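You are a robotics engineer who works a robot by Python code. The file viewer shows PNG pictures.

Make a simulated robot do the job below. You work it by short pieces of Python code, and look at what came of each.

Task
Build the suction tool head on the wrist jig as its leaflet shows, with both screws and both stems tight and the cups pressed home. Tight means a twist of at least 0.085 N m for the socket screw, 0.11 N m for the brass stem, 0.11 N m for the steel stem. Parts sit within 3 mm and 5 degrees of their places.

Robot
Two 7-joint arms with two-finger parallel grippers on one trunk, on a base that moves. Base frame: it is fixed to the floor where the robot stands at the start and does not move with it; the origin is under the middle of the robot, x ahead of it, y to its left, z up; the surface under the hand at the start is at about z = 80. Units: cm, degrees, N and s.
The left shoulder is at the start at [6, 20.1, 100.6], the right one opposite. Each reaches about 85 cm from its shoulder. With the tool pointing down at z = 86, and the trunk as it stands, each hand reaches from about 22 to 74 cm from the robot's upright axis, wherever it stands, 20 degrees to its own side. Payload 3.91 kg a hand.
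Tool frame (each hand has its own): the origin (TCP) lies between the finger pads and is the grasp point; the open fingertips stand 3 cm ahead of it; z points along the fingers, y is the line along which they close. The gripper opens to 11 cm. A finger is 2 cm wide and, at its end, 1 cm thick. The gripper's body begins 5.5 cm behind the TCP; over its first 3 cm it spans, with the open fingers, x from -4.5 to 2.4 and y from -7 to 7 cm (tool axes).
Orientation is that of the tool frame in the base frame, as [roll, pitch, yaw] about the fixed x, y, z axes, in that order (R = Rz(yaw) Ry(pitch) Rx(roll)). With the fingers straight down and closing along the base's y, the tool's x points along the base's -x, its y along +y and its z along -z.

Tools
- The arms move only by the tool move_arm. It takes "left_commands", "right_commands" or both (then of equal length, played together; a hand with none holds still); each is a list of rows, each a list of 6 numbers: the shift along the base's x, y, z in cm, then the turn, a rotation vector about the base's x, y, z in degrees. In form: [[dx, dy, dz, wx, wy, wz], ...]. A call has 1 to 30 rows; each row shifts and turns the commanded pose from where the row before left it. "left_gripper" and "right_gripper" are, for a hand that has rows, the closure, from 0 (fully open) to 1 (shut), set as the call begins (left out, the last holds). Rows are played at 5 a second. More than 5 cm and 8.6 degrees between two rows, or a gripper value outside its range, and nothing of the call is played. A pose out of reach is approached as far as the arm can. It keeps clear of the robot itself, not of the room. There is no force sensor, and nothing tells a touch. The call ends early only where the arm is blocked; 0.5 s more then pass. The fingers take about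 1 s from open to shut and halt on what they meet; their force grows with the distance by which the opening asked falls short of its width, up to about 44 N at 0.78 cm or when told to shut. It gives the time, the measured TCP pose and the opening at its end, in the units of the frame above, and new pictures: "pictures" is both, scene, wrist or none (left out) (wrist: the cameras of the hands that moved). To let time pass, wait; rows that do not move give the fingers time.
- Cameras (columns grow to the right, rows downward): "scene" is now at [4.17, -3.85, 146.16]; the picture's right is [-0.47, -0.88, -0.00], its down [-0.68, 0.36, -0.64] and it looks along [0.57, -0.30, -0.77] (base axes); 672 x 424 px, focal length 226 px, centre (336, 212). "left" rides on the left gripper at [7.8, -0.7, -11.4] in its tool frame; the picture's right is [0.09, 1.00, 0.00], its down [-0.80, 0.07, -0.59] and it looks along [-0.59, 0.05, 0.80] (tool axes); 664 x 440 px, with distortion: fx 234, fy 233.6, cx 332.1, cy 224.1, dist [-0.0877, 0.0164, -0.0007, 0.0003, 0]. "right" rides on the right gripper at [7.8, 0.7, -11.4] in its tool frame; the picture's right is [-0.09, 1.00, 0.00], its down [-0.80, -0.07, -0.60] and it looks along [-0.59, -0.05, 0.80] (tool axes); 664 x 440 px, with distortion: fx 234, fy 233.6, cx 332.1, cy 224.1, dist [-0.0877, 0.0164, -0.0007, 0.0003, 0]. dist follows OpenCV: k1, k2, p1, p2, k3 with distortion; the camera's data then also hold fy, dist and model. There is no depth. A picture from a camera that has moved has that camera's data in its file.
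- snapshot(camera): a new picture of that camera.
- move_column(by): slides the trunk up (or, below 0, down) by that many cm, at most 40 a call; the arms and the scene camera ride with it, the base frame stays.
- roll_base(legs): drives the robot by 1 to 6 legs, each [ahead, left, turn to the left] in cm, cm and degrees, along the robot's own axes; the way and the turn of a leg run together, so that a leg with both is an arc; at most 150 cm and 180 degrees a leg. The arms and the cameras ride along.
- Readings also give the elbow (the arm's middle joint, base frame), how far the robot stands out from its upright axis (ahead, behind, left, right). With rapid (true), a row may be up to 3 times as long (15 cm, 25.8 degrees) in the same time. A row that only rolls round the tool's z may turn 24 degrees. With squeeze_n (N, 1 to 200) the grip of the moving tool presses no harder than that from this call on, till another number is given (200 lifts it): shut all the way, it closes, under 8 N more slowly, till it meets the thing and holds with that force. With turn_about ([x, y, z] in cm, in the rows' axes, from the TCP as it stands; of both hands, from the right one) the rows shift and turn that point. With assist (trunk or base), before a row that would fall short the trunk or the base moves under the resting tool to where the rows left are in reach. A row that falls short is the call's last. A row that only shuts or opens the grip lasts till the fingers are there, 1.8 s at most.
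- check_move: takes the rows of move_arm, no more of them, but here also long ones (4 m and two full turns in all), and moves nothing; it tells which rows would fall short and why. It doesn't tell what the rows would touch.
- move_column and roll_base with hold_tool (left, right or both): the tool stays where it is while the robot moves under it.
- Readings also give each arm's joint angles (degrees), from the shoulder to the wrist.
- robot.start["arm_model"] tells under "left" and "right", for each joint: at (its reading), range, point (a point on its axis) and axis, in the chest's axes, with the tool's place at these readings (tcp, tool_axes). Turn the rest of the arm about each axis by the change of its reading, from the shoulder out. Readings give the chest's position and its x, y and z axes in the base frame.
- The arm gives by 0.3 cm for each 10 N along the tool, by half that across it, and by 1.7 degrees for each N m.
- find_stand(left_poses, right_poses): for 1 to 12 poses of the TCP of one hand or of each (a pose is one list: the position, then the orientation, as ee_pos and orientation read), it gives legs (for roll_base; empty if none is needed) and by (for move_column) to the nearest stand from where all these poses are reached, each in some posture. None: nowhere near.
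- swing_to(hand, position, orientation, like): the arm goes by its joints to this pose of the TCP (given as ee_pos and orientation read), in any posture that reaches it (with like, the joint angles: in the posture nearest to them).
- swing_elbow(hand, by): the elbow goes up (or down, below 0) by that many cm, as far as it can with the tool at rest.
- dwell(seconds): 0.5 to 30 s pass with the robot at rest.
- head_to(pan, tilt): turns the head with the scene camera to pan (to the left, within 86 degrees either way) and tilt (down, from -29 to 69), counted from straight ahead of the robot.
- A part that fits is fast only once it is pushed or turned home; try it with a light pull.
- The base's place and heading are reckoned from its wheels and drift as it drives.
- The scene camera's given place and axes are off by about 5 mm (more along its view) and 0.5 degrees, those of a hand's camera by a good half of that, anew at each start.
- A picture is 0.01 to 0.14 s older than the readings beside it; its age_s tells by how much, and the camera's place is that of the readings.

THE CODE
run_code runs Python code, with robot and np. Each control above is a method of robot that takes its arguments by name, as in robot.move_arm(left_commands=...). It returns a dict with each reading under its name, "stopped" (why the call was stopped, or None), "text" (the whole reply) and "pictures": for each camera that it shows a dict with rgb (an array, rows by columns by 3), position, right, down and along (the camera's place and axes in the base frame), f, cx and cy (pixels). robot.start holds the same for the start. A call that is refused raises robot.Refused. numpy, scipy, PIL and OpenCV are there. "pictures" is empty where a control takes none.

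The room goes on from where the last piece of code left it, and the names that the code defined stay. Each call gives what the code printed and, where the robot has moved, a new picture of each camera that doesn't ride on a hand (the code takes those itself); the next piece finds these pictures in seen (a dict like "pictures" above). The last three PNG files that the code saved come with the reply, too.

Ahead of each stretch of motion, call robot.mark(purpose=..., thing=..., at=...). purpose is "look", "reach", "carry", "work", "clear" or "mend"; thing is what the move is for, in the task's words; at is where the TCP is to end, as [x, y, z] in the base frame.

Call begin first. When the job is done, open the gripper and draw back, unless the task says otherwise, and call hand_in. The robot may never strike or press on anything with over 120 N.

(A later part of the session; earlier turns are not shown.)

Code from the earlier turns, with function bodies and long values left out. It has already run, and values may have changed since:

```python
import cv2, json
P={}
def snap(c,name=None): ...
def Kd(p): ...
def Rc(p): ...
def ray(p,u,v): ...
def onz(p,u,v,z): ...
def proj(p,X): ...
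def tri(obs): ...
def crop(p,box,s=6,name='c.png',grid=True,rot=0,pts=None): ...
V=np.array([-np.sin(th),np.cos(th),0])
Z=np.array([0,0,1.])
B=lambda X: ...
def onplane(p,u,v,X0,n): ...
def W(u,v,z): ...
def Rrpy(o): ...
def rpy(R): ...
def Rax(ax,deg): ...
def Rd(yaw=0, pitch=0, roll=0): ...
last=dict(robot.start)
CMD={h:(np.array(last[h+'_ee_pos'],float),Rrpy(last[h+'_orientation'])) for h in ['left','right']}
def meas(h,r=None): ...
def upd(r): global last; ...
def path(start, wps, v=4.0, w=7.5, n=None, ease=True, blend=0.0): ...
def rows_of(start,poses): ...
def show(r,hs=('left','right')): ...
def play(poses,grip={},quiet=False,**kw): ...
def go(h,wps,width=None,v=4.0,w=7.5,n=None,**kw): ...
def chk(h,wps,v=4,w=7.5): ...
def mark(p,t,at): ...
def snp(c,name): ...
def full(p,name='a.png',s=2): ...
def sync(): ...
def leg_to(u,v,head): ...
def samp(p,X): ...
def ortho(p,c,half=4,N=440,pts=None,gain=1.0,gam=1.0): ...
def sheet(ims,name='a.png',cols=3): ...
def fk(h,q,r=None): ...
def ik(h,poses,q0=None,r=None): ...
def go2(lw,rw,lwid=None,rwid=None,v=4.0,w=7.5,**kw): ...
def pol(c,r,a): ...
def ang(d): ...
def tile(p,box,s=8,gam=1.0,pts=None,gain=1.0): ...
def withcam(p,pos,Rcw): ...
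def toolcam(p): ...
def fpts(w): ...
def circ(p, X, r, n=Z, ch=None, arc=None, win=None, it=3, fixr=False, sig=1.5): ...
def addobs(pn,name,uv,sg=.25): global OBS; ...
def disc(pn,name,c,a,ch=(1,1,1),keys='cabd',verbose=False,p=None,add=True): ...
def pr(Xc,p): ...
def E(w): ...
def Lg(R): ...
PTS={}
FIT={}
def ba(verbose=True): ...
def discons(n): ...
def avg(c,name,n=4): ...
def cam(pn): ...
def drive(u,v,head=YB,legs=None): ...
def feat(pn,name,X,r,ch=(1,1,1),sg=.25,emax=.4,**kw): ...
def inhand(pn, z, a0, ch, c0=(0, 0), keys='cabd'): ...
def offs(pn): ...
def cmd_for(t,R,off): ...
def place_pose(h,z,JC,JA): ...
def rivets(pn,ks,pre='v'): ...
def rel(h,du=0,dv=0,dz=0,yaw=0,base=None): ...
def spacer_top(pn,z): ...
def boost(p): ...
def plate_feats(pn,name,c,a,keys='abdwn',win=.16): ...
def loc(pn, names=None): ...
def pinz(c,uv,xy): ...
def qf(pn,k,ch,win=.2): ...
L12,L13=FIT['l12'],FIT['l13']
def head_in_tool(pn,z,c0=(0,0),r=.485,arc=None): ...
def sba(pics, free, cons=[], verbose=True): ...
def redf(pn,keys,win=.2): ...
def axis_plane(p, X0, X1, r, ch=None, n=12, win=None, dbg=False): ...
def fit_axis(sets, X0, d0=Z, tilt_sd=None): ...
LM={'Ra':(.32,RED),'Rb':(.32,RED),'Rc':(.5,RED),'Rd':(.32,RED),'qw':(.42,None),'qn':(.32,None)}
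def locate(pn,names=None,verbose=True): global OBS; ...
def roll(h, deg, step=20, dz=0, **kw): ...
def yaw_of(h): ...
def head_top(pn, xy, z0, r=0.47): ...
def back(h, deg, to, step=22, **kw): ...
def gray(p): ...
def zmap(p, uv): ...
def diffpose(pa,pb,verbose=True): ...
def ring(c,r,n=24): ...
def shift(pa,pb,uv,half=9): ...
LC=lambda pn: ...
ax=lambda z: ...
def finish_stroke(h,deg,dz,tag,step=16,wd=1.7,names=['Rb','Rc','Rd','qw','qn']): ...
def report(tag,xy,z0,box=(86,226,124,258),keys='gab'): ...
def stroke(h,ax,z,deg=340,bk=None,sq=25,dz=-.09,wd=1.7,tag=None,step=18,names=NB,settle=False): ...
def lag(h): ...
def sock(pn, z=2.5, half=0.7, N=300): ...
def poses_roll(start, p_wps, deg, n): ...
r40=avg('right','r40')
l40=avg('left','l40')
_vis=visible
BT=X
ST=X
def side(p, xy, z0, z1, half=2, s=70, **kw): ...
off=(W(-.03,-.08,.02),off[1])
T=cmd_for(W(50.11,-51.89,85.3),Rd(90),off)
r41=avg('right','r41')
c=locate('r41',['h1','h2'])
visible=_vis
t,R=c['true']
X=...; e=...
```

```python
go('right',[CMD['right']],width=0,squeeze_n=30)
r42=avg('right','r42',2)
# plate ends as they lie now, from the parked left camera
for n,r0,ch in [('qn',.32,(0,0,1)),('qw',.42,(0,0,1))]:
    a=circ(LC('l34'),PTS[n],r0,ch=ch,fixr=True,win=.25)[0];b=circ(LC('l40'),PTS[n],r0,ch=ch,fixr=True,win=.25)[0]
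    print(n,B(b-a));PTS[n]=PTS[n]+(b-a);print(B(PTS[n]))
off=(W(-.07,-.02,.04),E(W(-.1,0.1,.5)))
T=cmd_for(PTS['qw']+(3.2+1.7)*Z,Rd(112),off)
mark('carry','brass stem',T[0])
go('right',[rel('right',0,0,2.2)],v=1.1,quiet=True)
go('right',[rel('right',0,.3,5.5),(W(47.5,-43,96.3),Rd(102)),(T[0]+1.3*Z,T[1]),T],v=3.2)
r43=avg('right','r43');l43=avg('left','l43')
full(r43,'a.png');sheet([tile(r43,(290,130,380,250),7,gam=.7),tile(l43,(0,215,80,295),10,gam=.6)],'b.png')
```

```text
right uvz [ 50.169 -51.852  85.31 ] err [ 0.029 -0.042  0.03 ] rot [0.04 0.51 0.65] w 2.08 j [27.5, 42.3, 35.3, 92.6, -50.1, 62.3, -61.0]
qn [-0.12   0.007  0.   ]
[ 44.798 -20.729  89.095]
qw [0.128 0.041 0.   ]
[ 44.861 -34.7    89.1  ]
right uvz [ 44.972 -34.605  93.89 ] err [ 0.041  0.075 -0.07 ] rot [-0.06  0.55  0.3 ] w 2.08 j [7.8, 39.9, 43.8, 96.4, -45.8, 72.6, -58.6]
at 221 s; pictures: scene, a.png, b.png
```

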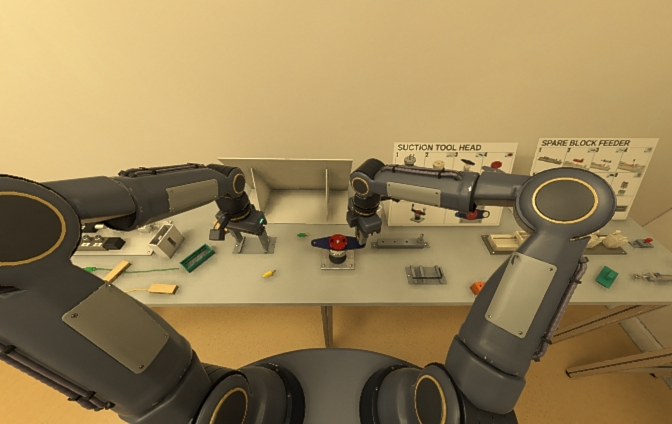

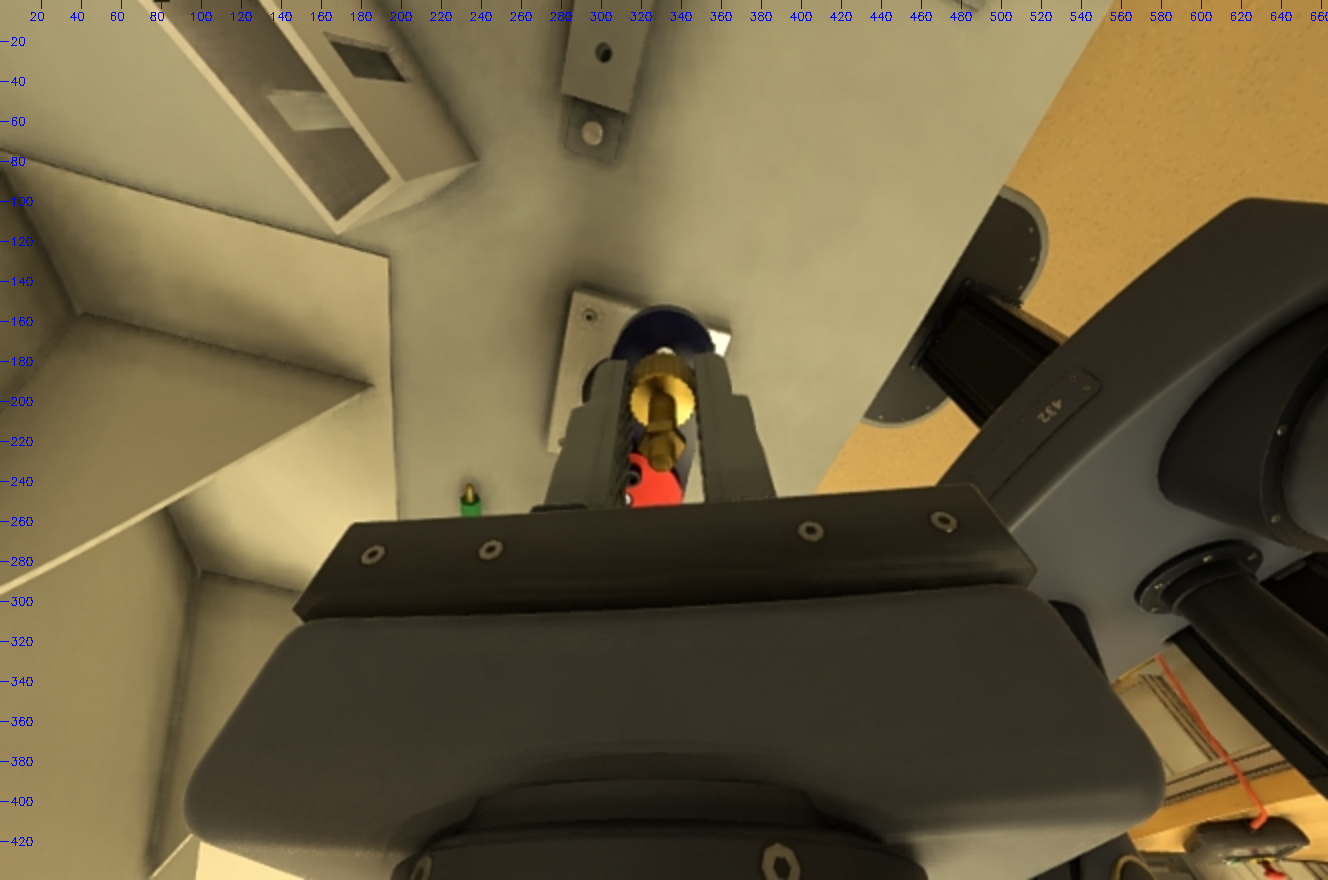

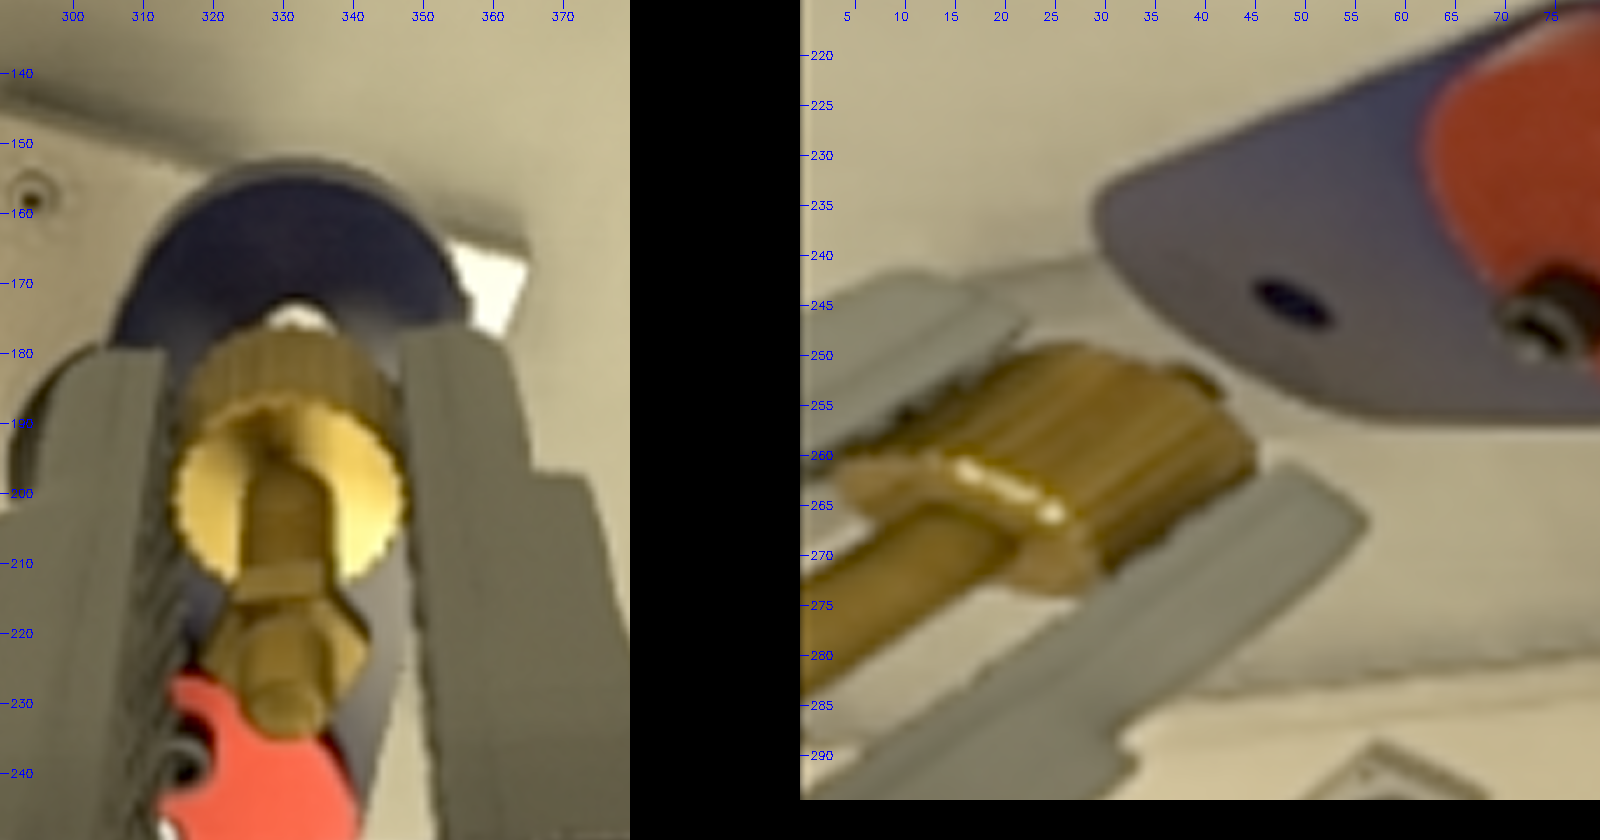

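```python
for k in ['l34','B1ob','B3ob','B4ob','B6oo','B7oo','A4ob','A6oo','l40','l43']: print(k,np.round(shift('l34',k,(154,228.5),6)[:2]-shift('l34',k,(159.5,166.5),6)[:2],2),end='; ')
print()
L=LC('l43');c=cam('r43')
feat('r43','h1',PTS['h1'],.29,fixr=True,win=.3)
X,r,e=circ(c,PTS['qw'],1.85,ch=(1,1,0),arc=[(-45,85)],win=.25);print('end arc',B(X-PTS['qw']),r,e)
X,r,e=circ(c,PTS['qw'],.42,ch=(-1,-1,0),arc=[(-25,70)],fixr=True,win=.2);print('hole arc',B(X-PTS['qw']),e);addobs('r43','qw',proj(c,X)[0],.3)
rivets('r43','2');c=loc('r43');t,R=c['true'];print(B(t),B(offs('r43')[0]),B(Lg(offs('r43')[1])))
X,r,e=circ(c,PTS['qw'],.42,ch=(-1,-1,0),arc=[(-25,70)],fixr=True,win=.2);HOLE=X;print('hole arc',B(X-PTS['qw']),e)
ax=lambda z:t+R@np.array([0.03,0,z])
X1,r,e=circ(c,ax(1.7),1.05,ch=(-1,-1,0),arc=[(-110,150)],fixr=True,win=.2);print('collar top',B(X1-PTS['qw']),e,R.T@(X1-t))
print('left: hole',B(circ(L,PTS['qw'],.42,ch=(0,0,1),fixr=True,win=.25)[0]-PTS['qw']))
rg=np.vstack([ring(X1,1.05),ring(X1-1.5*Z,1.05),ring(X1-2.0*Z,.38,10)])
sheet([tile(c,(300,160,360,240),10,gam=.7,pts=proj(c,np.vstack([ring(X1,1.05),ring(PTS['qw'],.42,10)]))),tile(L,(0,235,60,285),14,gam=.6,pts=proj(L,np.vstack([rg,ring(PTS['qw'],.42,10)])))],'b.png')
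```

```text
l34 [ 0.03 -0.1 ]; B1ob [-0.09 -0.11]; B3ob [-0.69 -0.68]; B4ob [1.16 1.14]; B6oo [-1.09 -1.89]; B7oo [-0.76 -1.98]; A4ob [-0.46 -1.45]; A6oo [-0.67 -1.26]; l40 [-0.72 -1.06]; l43 [-0.87 -1.16]; 
  r43 h1 [ 50.005 -43.57   82.05 ] r 0.29 e 0.31 
end arc [ 0.196 -0.45   0.   ] 1.6469824080870392 0.4866980999750936
hole arc [ 0.044 -0.065  0.   ] 0.17181076531411485
  r43 v2 [ 48.293 -32.349  80.889] r 0.39 e 0.48 
[ 44.946 -34.669  94.067] [0.015 0.011 0.106] [-0.117  0.498  0.254]
hole arc [ 0.003 -0.038  0.   ] 0.17552580508162385
collar top [0.074 0.041 3.266] 0.3481095736954816 [-0.009 -0.005  1.7  ]
left: hole [-0.011 -0.069  0.   ]
at 221 s; pictures: b.png
```

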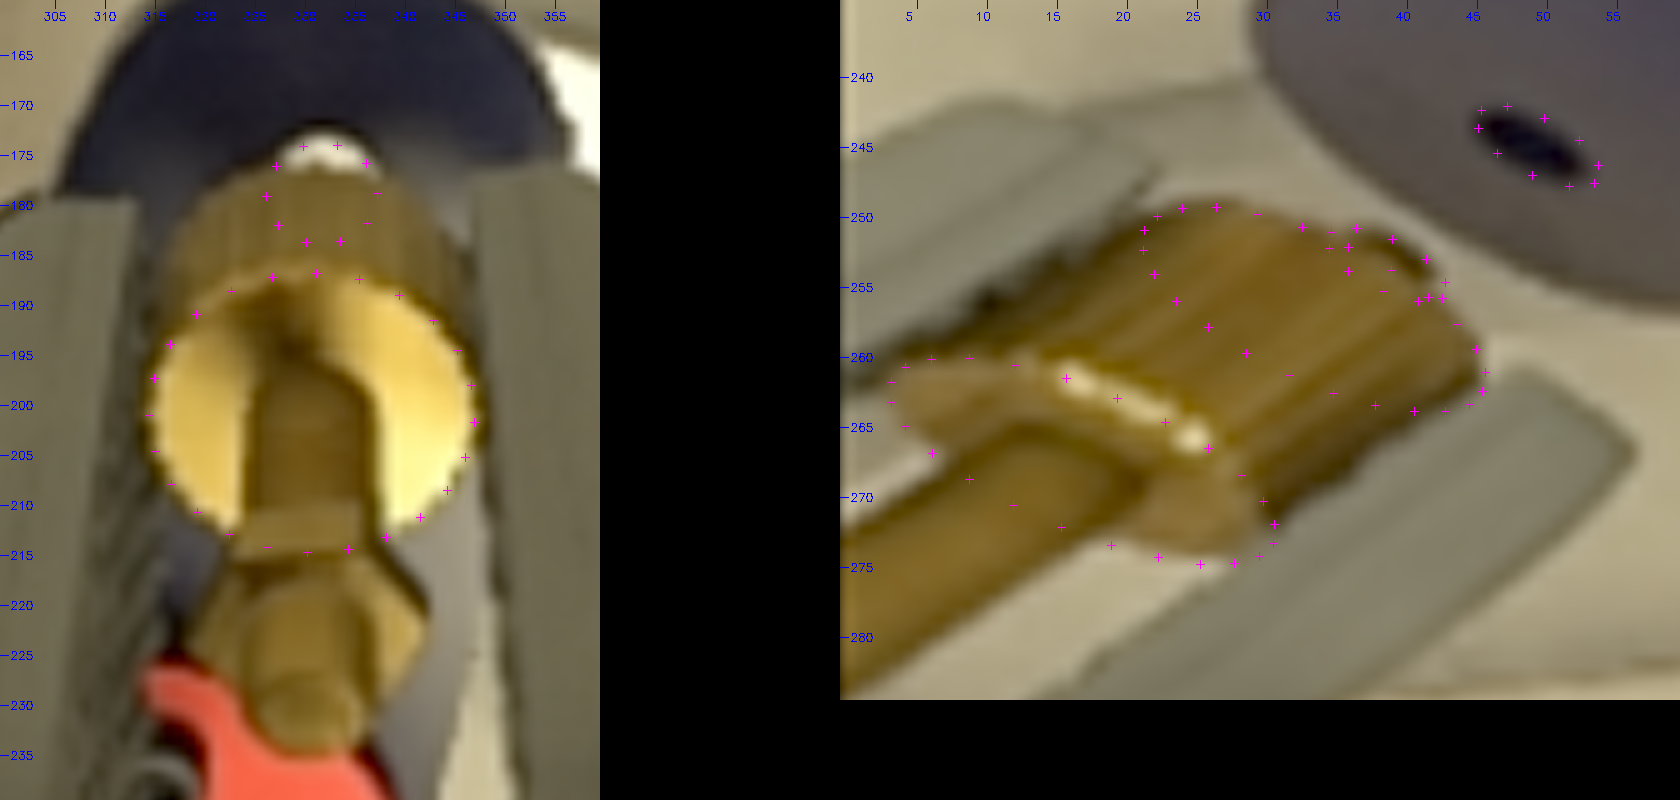

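```python
p,R=rel('right',-.08,-.08,0);R=Rax(V,-.15)@R
mark('carry','brass stem',p-1.45*Z)
go('right',[(p-.6*Z,R),(p-1.45*Z,R)],v=.3)
r44=avg('right','r44');l44=avg('left','l44')
print('in hand',shift('r43','r44',(331,215),12))
def fit_ring_z(L,xy,z0,r,arc,ch):
    X,_,e=circ(L,np.r_[xy[:2],z0],r,ch=ch,arc=arc,fixr=True,win=.3);return pinz(L,proj(L,X)[0],xy),e
PTS['qw']=PTS['qw']+W(-.005,-.05,0);QW=PTS['qw']
L=LC('l44');Xc=np.r_[QW[:2],89.1+2.0]
rg=np.vstack([ring(Xc,1.05),ring(Xc-1.5*Z,1.05)])
sheet([tile(r44,(300,160,360,240),10,gam=.7),tile(L,(10,225,70,275),14,gam=.6,pts=proj(L,rg))],'b.png')
```

```text
right uvz [ 44.873 -34.732  92.77 ] err [0.022 0.027 0.26 ] rot [-0.38  0.14  0.4 ] w 2.08 j [8.4, 41.0, 44.0, 97.7, -48.0, 71.3, -56.9]
in hand [ 0.137 -0.395  0.993]
at 223 s; pictures: scene, b.png
```

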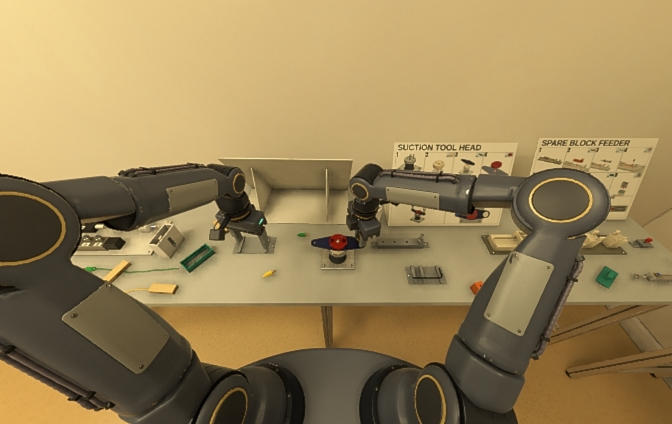

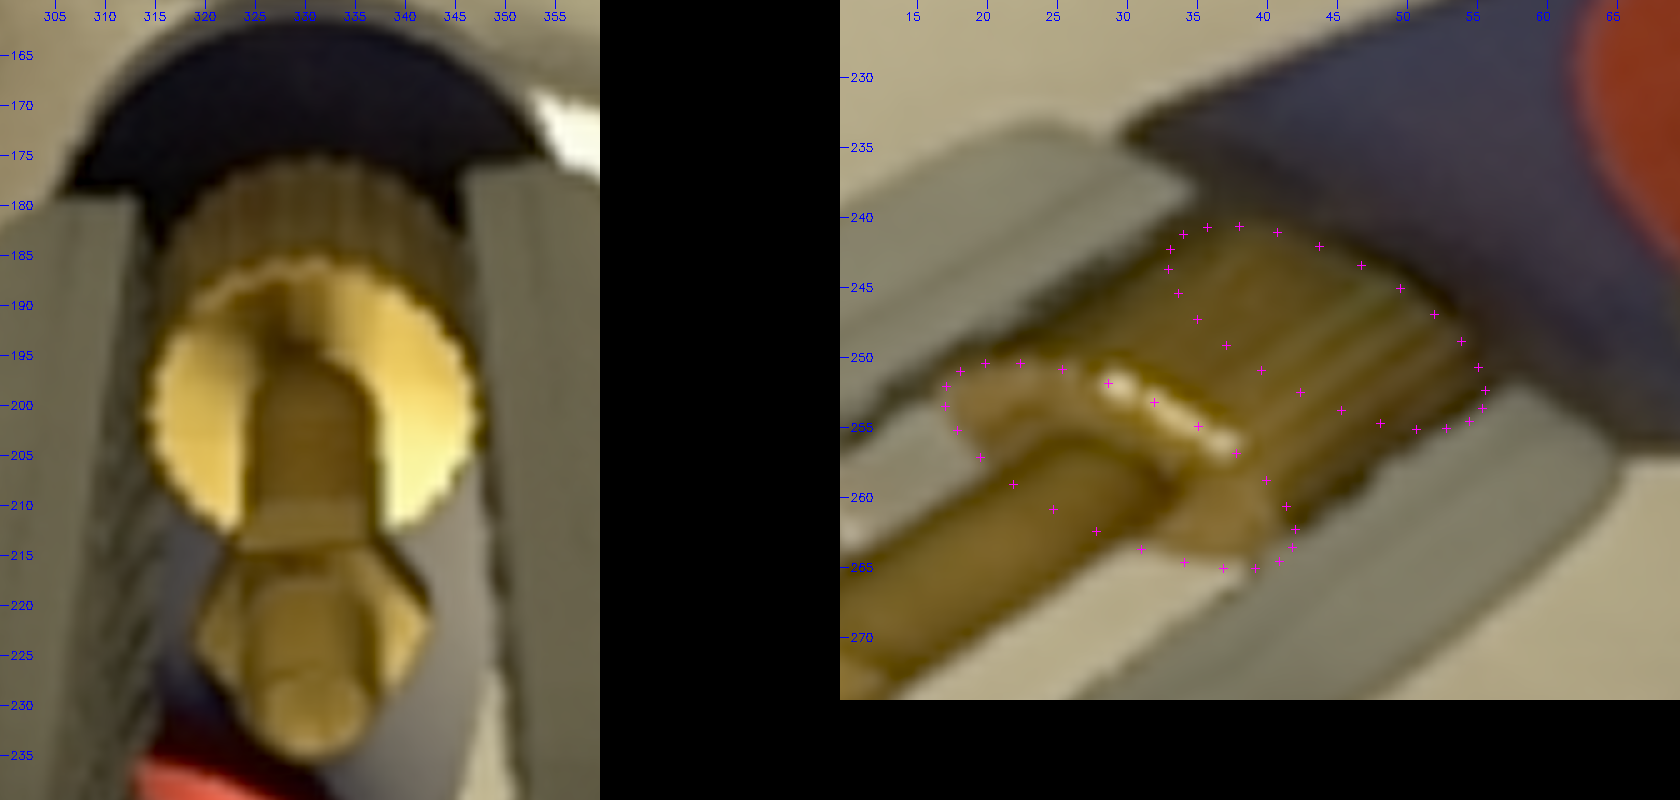

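```python
mark('work','brass stem',CMD['right'][0])
roll('right',232,14,dz=-.03,quiet=True);print(lag('right'),last['stopped'])
r45=avg('right','r45');l45=avg('left','l45')
go('right',[rel('right',0,0,.35)],n=2,quiet=True);print(lag('right'))
r46=avg('right','r46');l46=avg('left','l46')
diffpose('r45','r46');print('in hand',shift('r45','r46',(331,215),12))
sheet([tile(LC(k),(10,225,70,275),10,gam=.6,pts=proj(L,rg)) for k in('l45','l46')]+[tile(r46,(300,160,360,240),6,gam=.7)],'b.png')
```

```text
yaw -120 lag read 0.40 joints 0.54 w 2.08 dz 0.20 None
yaw -120 lag read 0.40 joints 0.49 w 2.08 dz -0.14
r45 -> r46 49 med 0.07 shift [0.002 0.    0.006] turn [-0.001  0.037 -0.201]
in hand [-0.006  0.015  0.987]
at 227 s; pictures: scene, b.png
```

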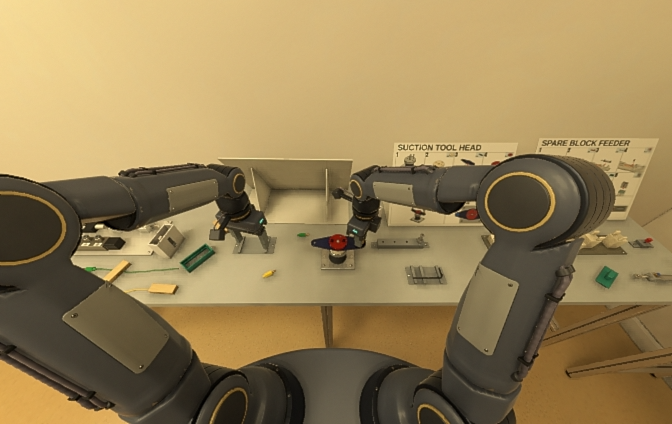

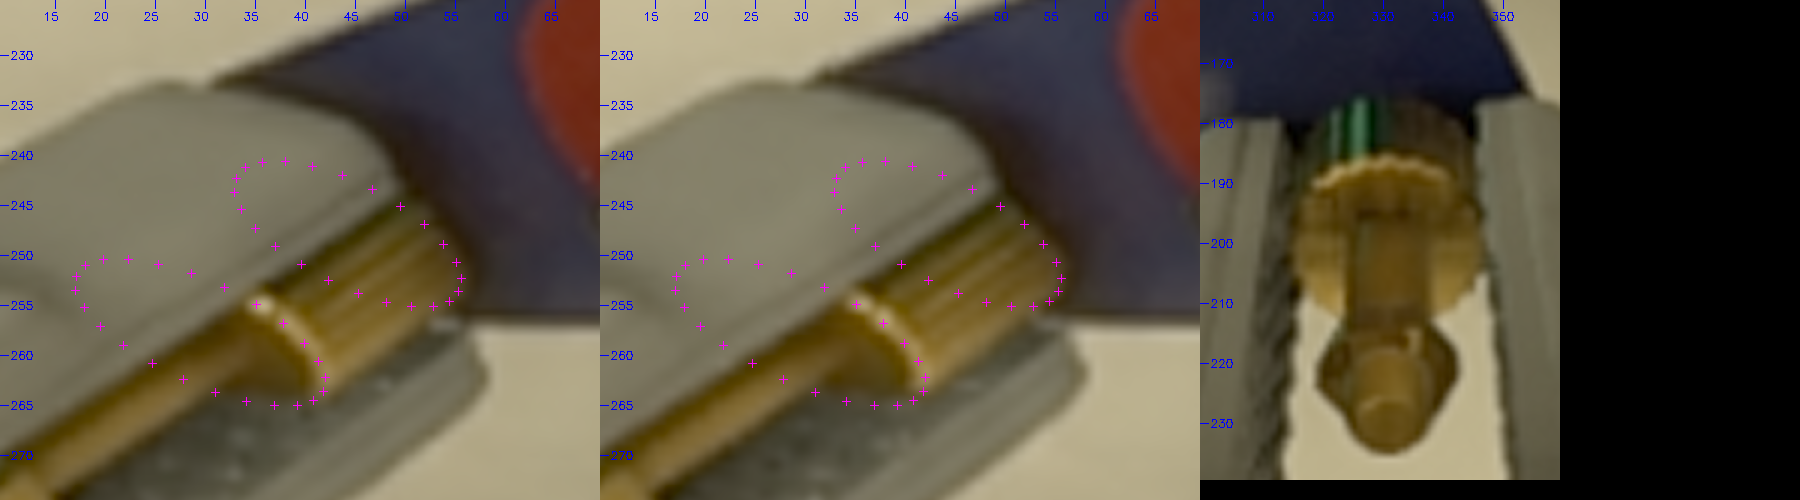

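```python
AXW=CMD['right'][0].copy()
def stem_stroke(h,ax,z,tag,deg=345,bk=None,sq=25,dz=-.11,wd=3.0,step=20,openfirst=True):
    o='left' if h=='right' else 'right'
    if openfirst: play({h:[CMD[h]]},{h:1-wd/11},quiet=True);avg(h,tag+'p',3);avg(o,tag+'op',3)
    roll(h,-(bk or deg),23,quiet=True)
    play({h:[(np.r_[ax[:2],z],CMD[h][1])]},{h:1},quiet=True,squeeze_n=sq);print(tag,lag(h));avg(h,tag+'g',3)
    roll(h,deg,step,dz=dz,quiet=True);print(tag,lag(h),last['stopped']);avg(h,tag+'a',3);avg(o,tag+'oa',3)
stem_stroke('right',AXW,92.62,'W2')
stem_stroke('right',AXW,92.6,'W3')
sheet([tile(LC(k),(10,225,70,275),7,gam=.6,pts=proj(L,rg)) for k in('l45','W2oa','W3oa')]+[tile(P[k],(300,170,360,245),6,gam=.6) for k in ('W2g','W2a','W3p','W3g','W3a')],'b.png',cols=4)
```

```text
W2 yaw -135 lag read 0.60 joints 0.47 w 2.07 dz 0.10
W2 yaw -120 lag read 0.40 joints 0.37 w 2.06 dz 0.04 None
W3 yaw -135 lag read 0.60 joints 0.77 w 2.08 dz -0.10
W3 yaw -120 lag read 0.20 joints 0.12 w 2.08 dz -0.04 None
at 248 s; pictures: scene, b.png
```

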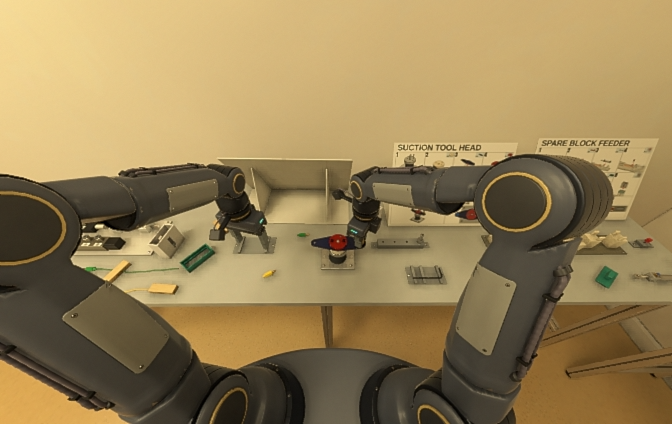

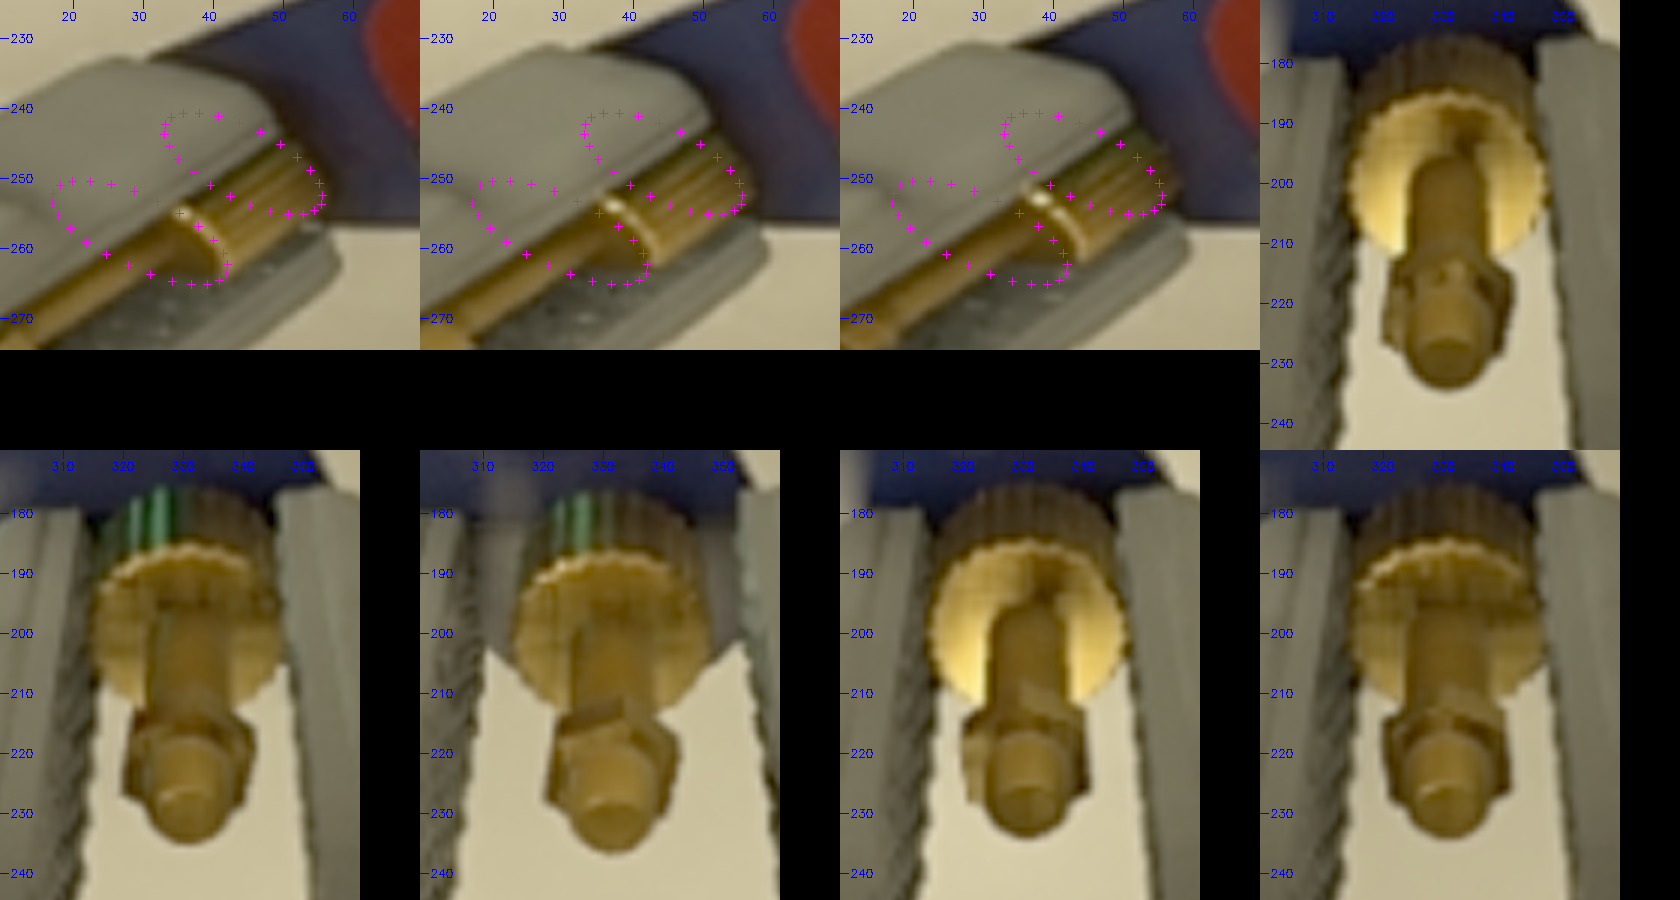

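```python
stem_stroke('right',AXW,92.55,'W4',dz=-.12)
stem_stroke('right',AXW,92.45,'W5',dz=-.06,step=16)
rg0=np.vstack([ring(np.r_[QW[:2],90.6],1.05),ring(np.r_[QW[:2],89.1],1.05)])
sheet([tile(LC(k),(10,225,70,275),7,gam=.6,pts=proj(L,rg0)) for k in('W3oa','W4oa','W5oa')]+[tile(P[k],(300,170,360,245),6,gam=.6) for k in ('W4g','W4a','W5g','W5a')],'b.png',cols=4)
```

```text
W4 yaw -135 lag read 0.30 joints 0.25 w 2.04 dz -0.08
W4 yaw -120 lag read 0.70 joints 0.69 w 2.04 dz -0.09 None
W5 yaw -135 lag read 0.10 joints 0.14 w 2.07 dz -0.14
W5 yaw -120 lag read 0.60 joints 0.65 w 2.09 dz -0.03 None
at 269 s; pictures: scene, b.png
```

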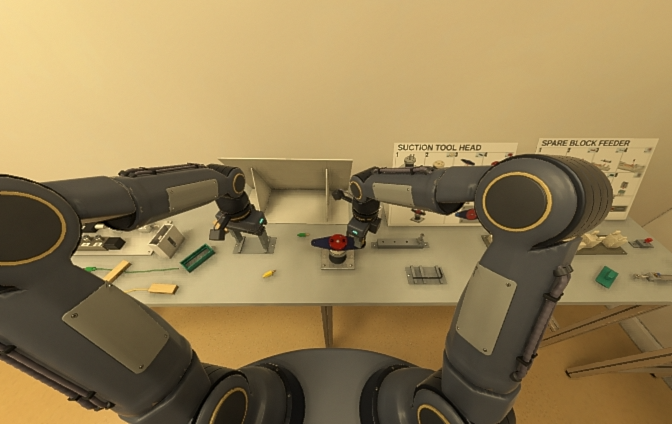

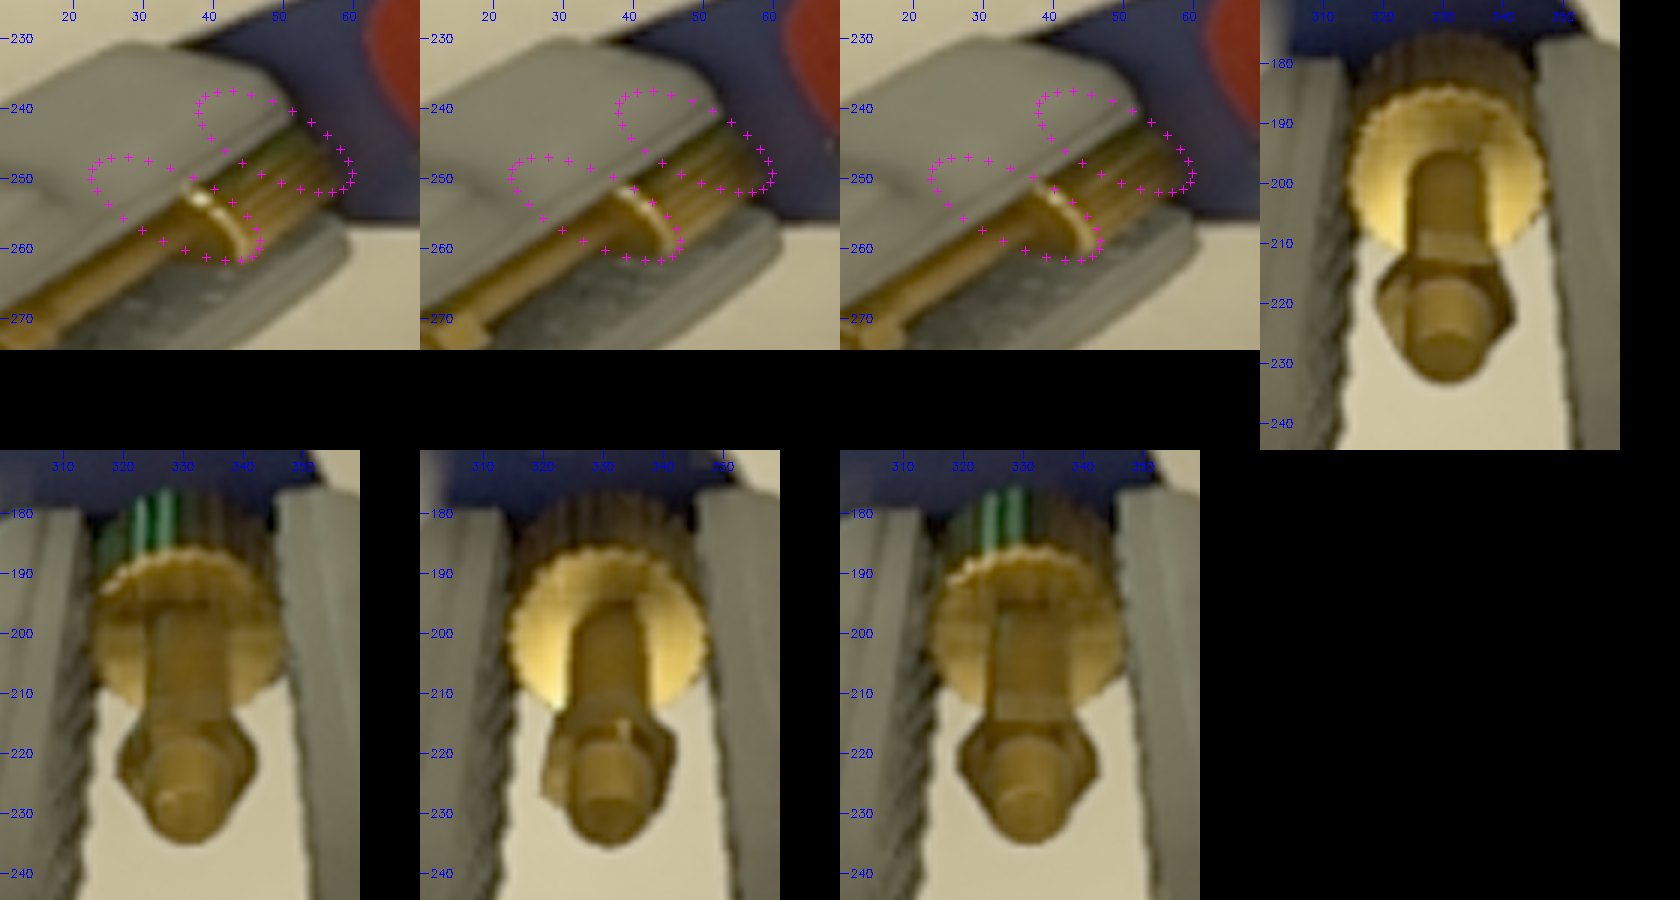

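```python
mark('clear','brass stem',rel('right',0,0,5.5)[0])
play({'right':[CMD['right']]},{'right':1-3.0/11},quiet=True)
off=(W(-.03,-.08,.02),E(W(-.15,.35,.4)))
T=cmd_for(W(50.15,-56.2,90.6),Rd(90),off)
mark('reach','steel stem',T[0])
c0=CMD['right'][0]
go('right',[(c0+5.6*Z,Rd(-100)),(W(46,-40,98.5),Rd(-45)),(W(48.5,-50,97),Rd(30)),(T[0]+2.5*Z,Rd(82)),T],width=3.0,v=3.2,w=8.3)
r47=avg('right','r47');l47=avg('left','l47')
L=LC('l47')
sheet([tile(r47,(290,120,380,230),7,gam=.7),tile(L,(0,220,80,295),11,gam=.6,pts=proj(L,rg0))],'b.png')
```

```text
right uvz [ 50.187 -56.112  90.5  ] err [ 0.007  0.008 -0.08 ] rot [-0.05  0.15  0.7 ] w 2.97 j [26.9, 34.4, 29.9, 89.0, -40.5, 65.8, -73.1]
at 276 s; pictures: scene, b.png
```

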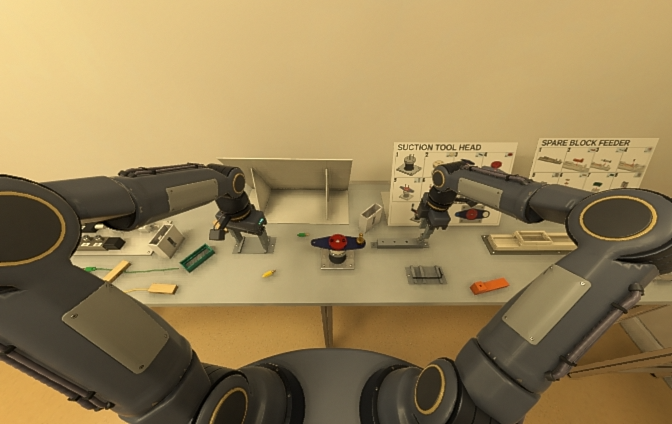

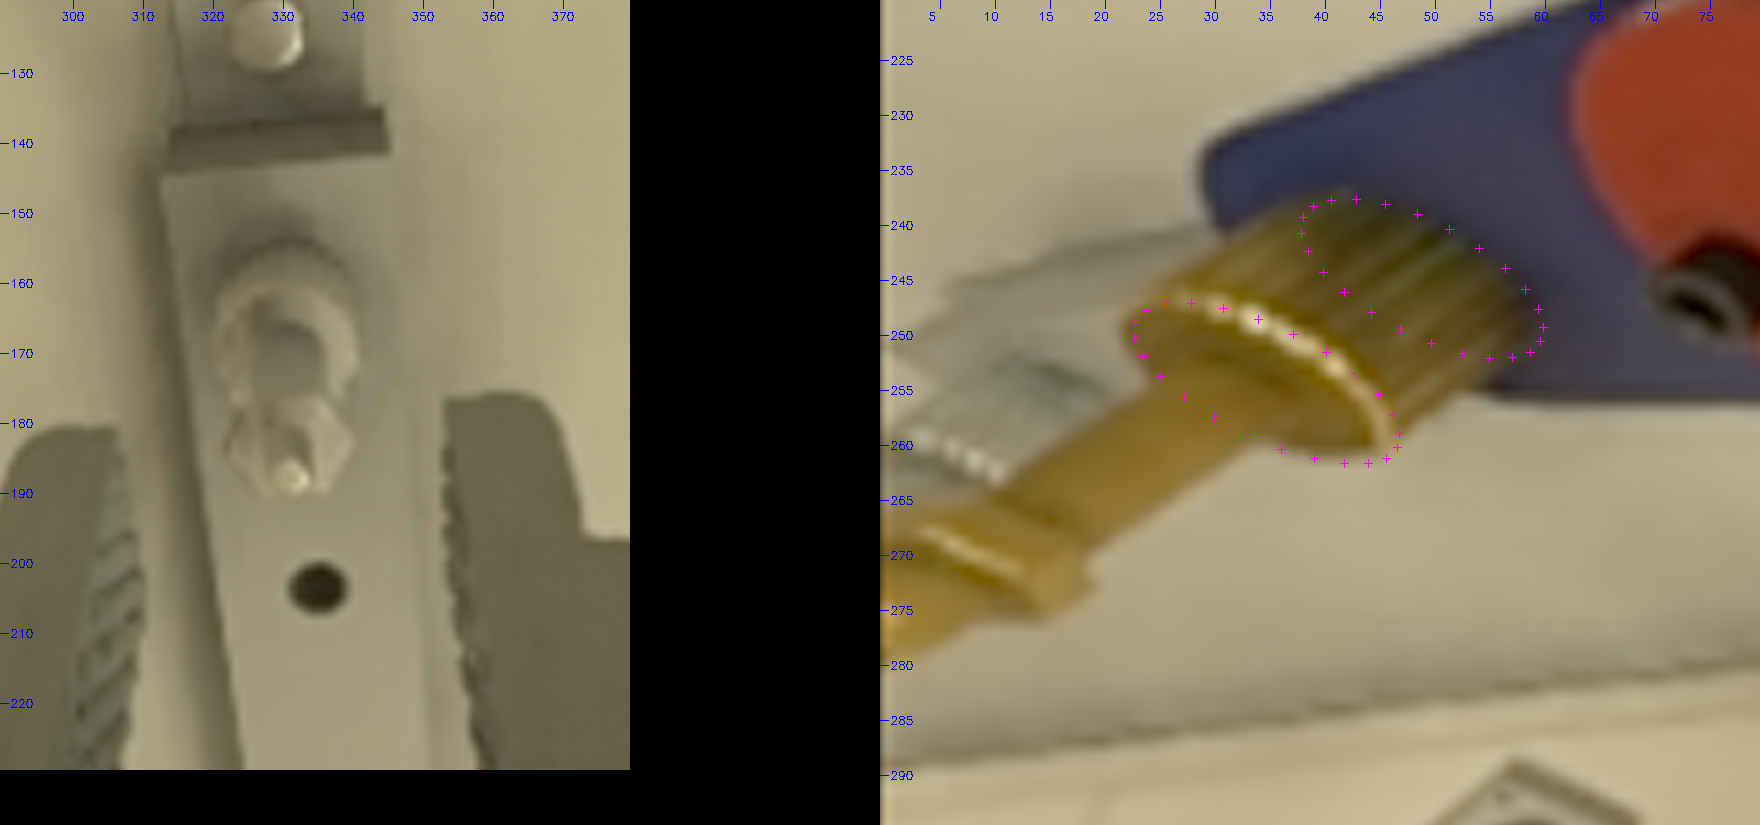

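```python
for nm,q in dict(qn=(154,228),nend=(166,227),v3=(159.5,166.5),v4=(101.5,180),v1=(188,214),headb=(103,241),dow=(97.5,256),wend=(31,235)).items():
    print(nm,[np.round(shift('l40',k,q,6)[:2],2) for k in ('l43','l45','W2oa','W3oa','W4oa','W5oa','l47')])
c=cam('r47');t,R=c['true']
X,r,e=circ(c,W(50.11,-51.88,82.05),.42,ch=(1,1,1),win=.3);print('brass hole',B(X),r,e)
sheet([ortho(c,(50.15,-56.2,83.55),1.8,500,pts=[(50.15,-56.2,.82)],gain=1.4),ortho(c,(50.15,-56.2,86.7),1.8,500,pts=[(50.15,-56.2,.2)],gain=1.4)],'b.png')
```

```text
qn [array([-0.55, -0.23]), array([-0.69,  0.09]), array([-0.41,  0.17]), array([-0.59,  0.19]), array([-0.57,  0.14]), array([-0.01,  0.65]), array([0.42, 0.64])]
nend [array([-0.66,  0.18]), array([-0.78,  0.35]), array([-0.65,  0.36]), array([-0.59,  0.47]), array([-0.71,  0.46]), array([-0.24,  0.75]), array([0.39, 0.26])]
v3 [array([-0.46, -0.05]), array([-0.55,  0.12]), array([-0.48,  0.05]), array([-0.54,  0.07]), array([-0.71, -0.  ]), array([-0.62,  0.  ]), array([-0.04, -0.05])]
v4 [array([-0.37, -0.1 ]), array([-0.4 ,  0.14]), array([-0.37, -0.1 ]), array([-0.41, -0.05]), array([-0.48, -0.14]), array([-0.43, -0.08]), array([-0.01, -0.17])]
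v1 [array([-0.3 , -0.08]), array([-0.62,  0.02]), array([-0.31, -0.05]), array([-0.4 , -0.05]), array([-0.76, -0.15]), array([-0.45, -0.04]), array([-0.28, -0.21])]
headb [array([-0.52, -0.08]), array([-0.75,  0.15]), array([-0.47, -0.04]), array([-0.61,  0.04]), array([-0.8 , -0.01]), array([-0.65,  0.04]), array([-0.04, -0.17])]
dow [array([-0.44, -0.04]), array([-0.54,  0.12]), array([-0.42, -0.1 ]), array([-0.52, -0.06]), array([-0.77, -0.14]), array([-0.83, -0.14]), array([-0.07, -0.2 ])]
wend [array([-0.41, -0.15]), array([ 4.53, -2.9 ]), array([ 6.76, -3.99]), array([ 7.47, -4.31]), array([ 8.34, -4.87]), array([ 8.52, -5.21]), array([-0.63, -0.83])]
brass hole [ 50.211 -51.763  82.05 ] 0.418720498083793 0.1532267065768814
at 276 s; pictures: b.png
```

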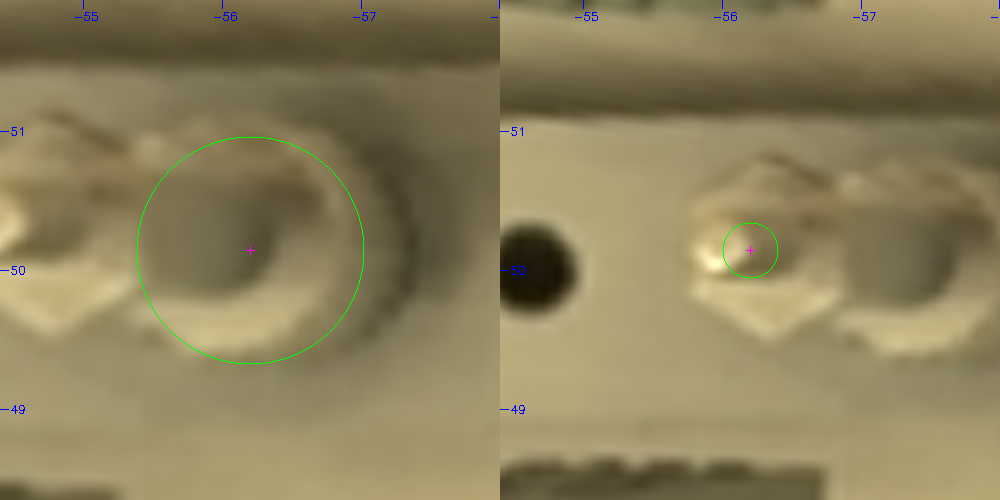

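```python
print(B(t),B(CMD['right'][0]))
d=W(50.175,-55.995,0)-np.r_[t[:2],0];print(B(d))
T=(np.r_[(CMD['right'][0]+d)[:2],85.33],CMD['right'][1])
go('right',[(T[0]+3*Z,T[1]),T],width=2.8,v=1.6)
r48=avg('right','r48')
sheet([tile(r48,(290,150,380,250),9,gam=.7,pts=proj(toolcam(r48),np.vstack([[[0,0,-1.45]],[[.82*np.cos(a),.82*np.sin(a),1.72] for a in np.arange(0,6.28,.4)]])))])
```

```text
[ 50.166 -56.118  90.513] [ 50.18 -56.12  90.58]
[0.009 0.123 0.   ]
right uvz [ 50.037 -55.958  85.23 ] err [-0.153  0.039 -0.1  ] rot [-0.05  0.55  0.6 ] w 2.74 j [27.0, 39.3, 27.0, 91.1, -43.8, 59.2, -70.8]
at 278 s; pictures: scene, a.png
```

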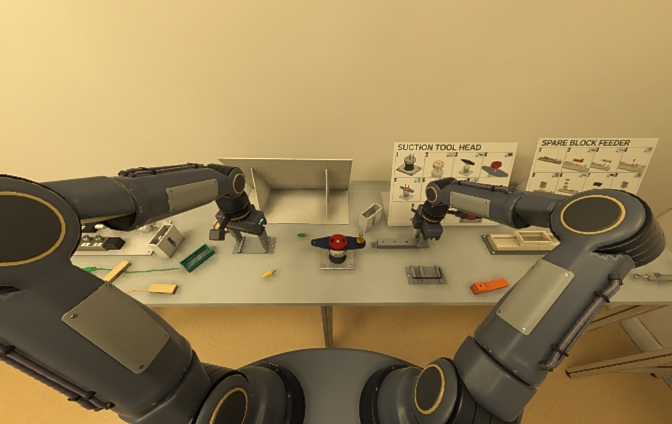

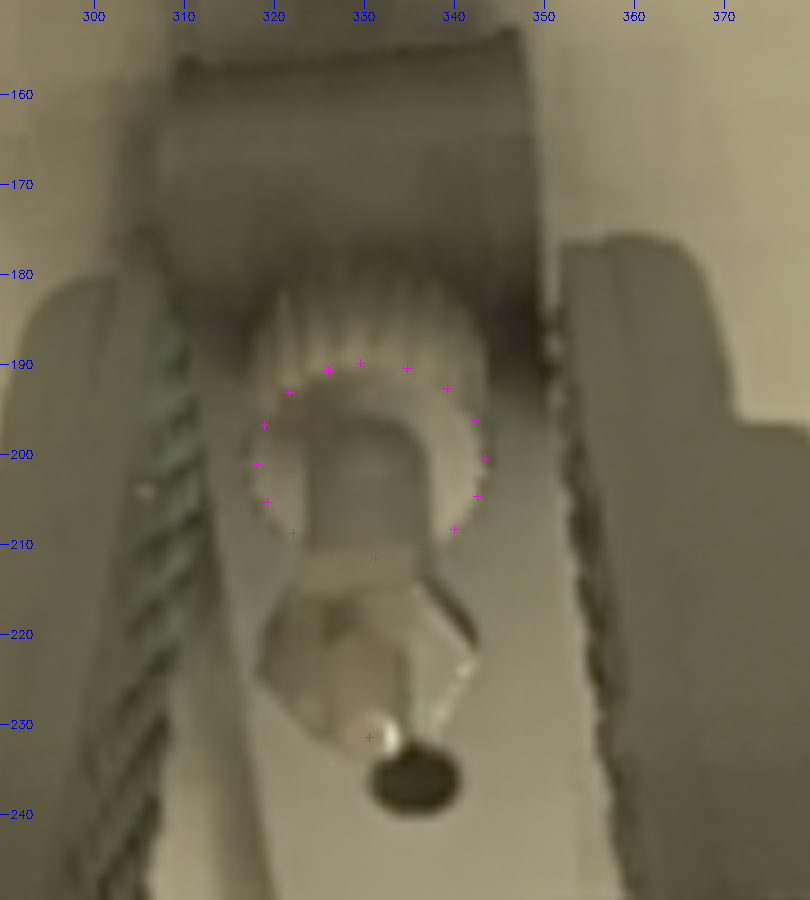

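```python
go('right',[CMD['right']],width=0,squeeze_n=30)
r49=avg('right','r49',2)
a=circ(LC('l40'),PTS['qn'],.32,ch=(0,0,1),fixr=True,win=.25)[0];b=circ(LC('l47'),PTS['qn'],.32,ch=(0,0,1),fixr=True,win=.25)[0]
print(B(b-a));PTS['qn']=PTS['qn']+(b-a);print(B(PTS['qn']))
off=(W(-.03,.02,.06),E(W(-.1,0.3,.4)))
T=cmd_for(PTS['qn']+(3.2+1.6)*Z,Rd(112),off)
mark('carry','steel stem',T[0])
go('right',[rel('right',0,0,2.2)],v=1.1,quiet=True)
LP2=(W(42.5,2.0,94.5),Rd(-15))
go2([LP2],[rel('right',0,.5,6),(W(48.5,-44,99),Rd(98)),(W(46,-30,99.5),Rd(106)),(T[0]+W(0,-1.5,4),Rd(111)),(T[0]+1.5*Z,T[1]),T],v=3.5)
r50=avg('right','r50');l50=avg('left','l50')
full(r50,'a.png');full(l50,'c.png');sheet([tile(r50,(290,130,380,250),7,gam=.7),tile(l50,(50,200,150,290),9,gam=.6)],'b.png')
```

```text
right uvz [ 50.047 -56.008  85.26 ] err [-0.143 -0.011 -0.07 ] rot [-0.05  0.05  0.6 ] w 1.66 j [27.2, 39.1, 27.0, 91.4, -43.9, 58.7, -70.7]
[0.081 0.017 0.   ]
[ 44.879 -20.712  89.095]
left uvz [42.36   2.219 94.47 ] err [-0.14   0.219 -0.03 ] rot [-0.36  0.2   0.4 ] w 7.37 j [-3.7, 16.8, -10.9, 103.7, -19.4, 59.0, -11.1]
right uvz [ 44.994 -20.709  93.75 ] err [ 0.085  0.023 -0.085] rot [-0.03  0.11  0.2 ] w 1.66 j [-15.0, 51.2, 35.9, 82.7, -43.9, 74.2, -48.3]
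at 284 s; pictures: scene, a.png, c.png, b.png
```

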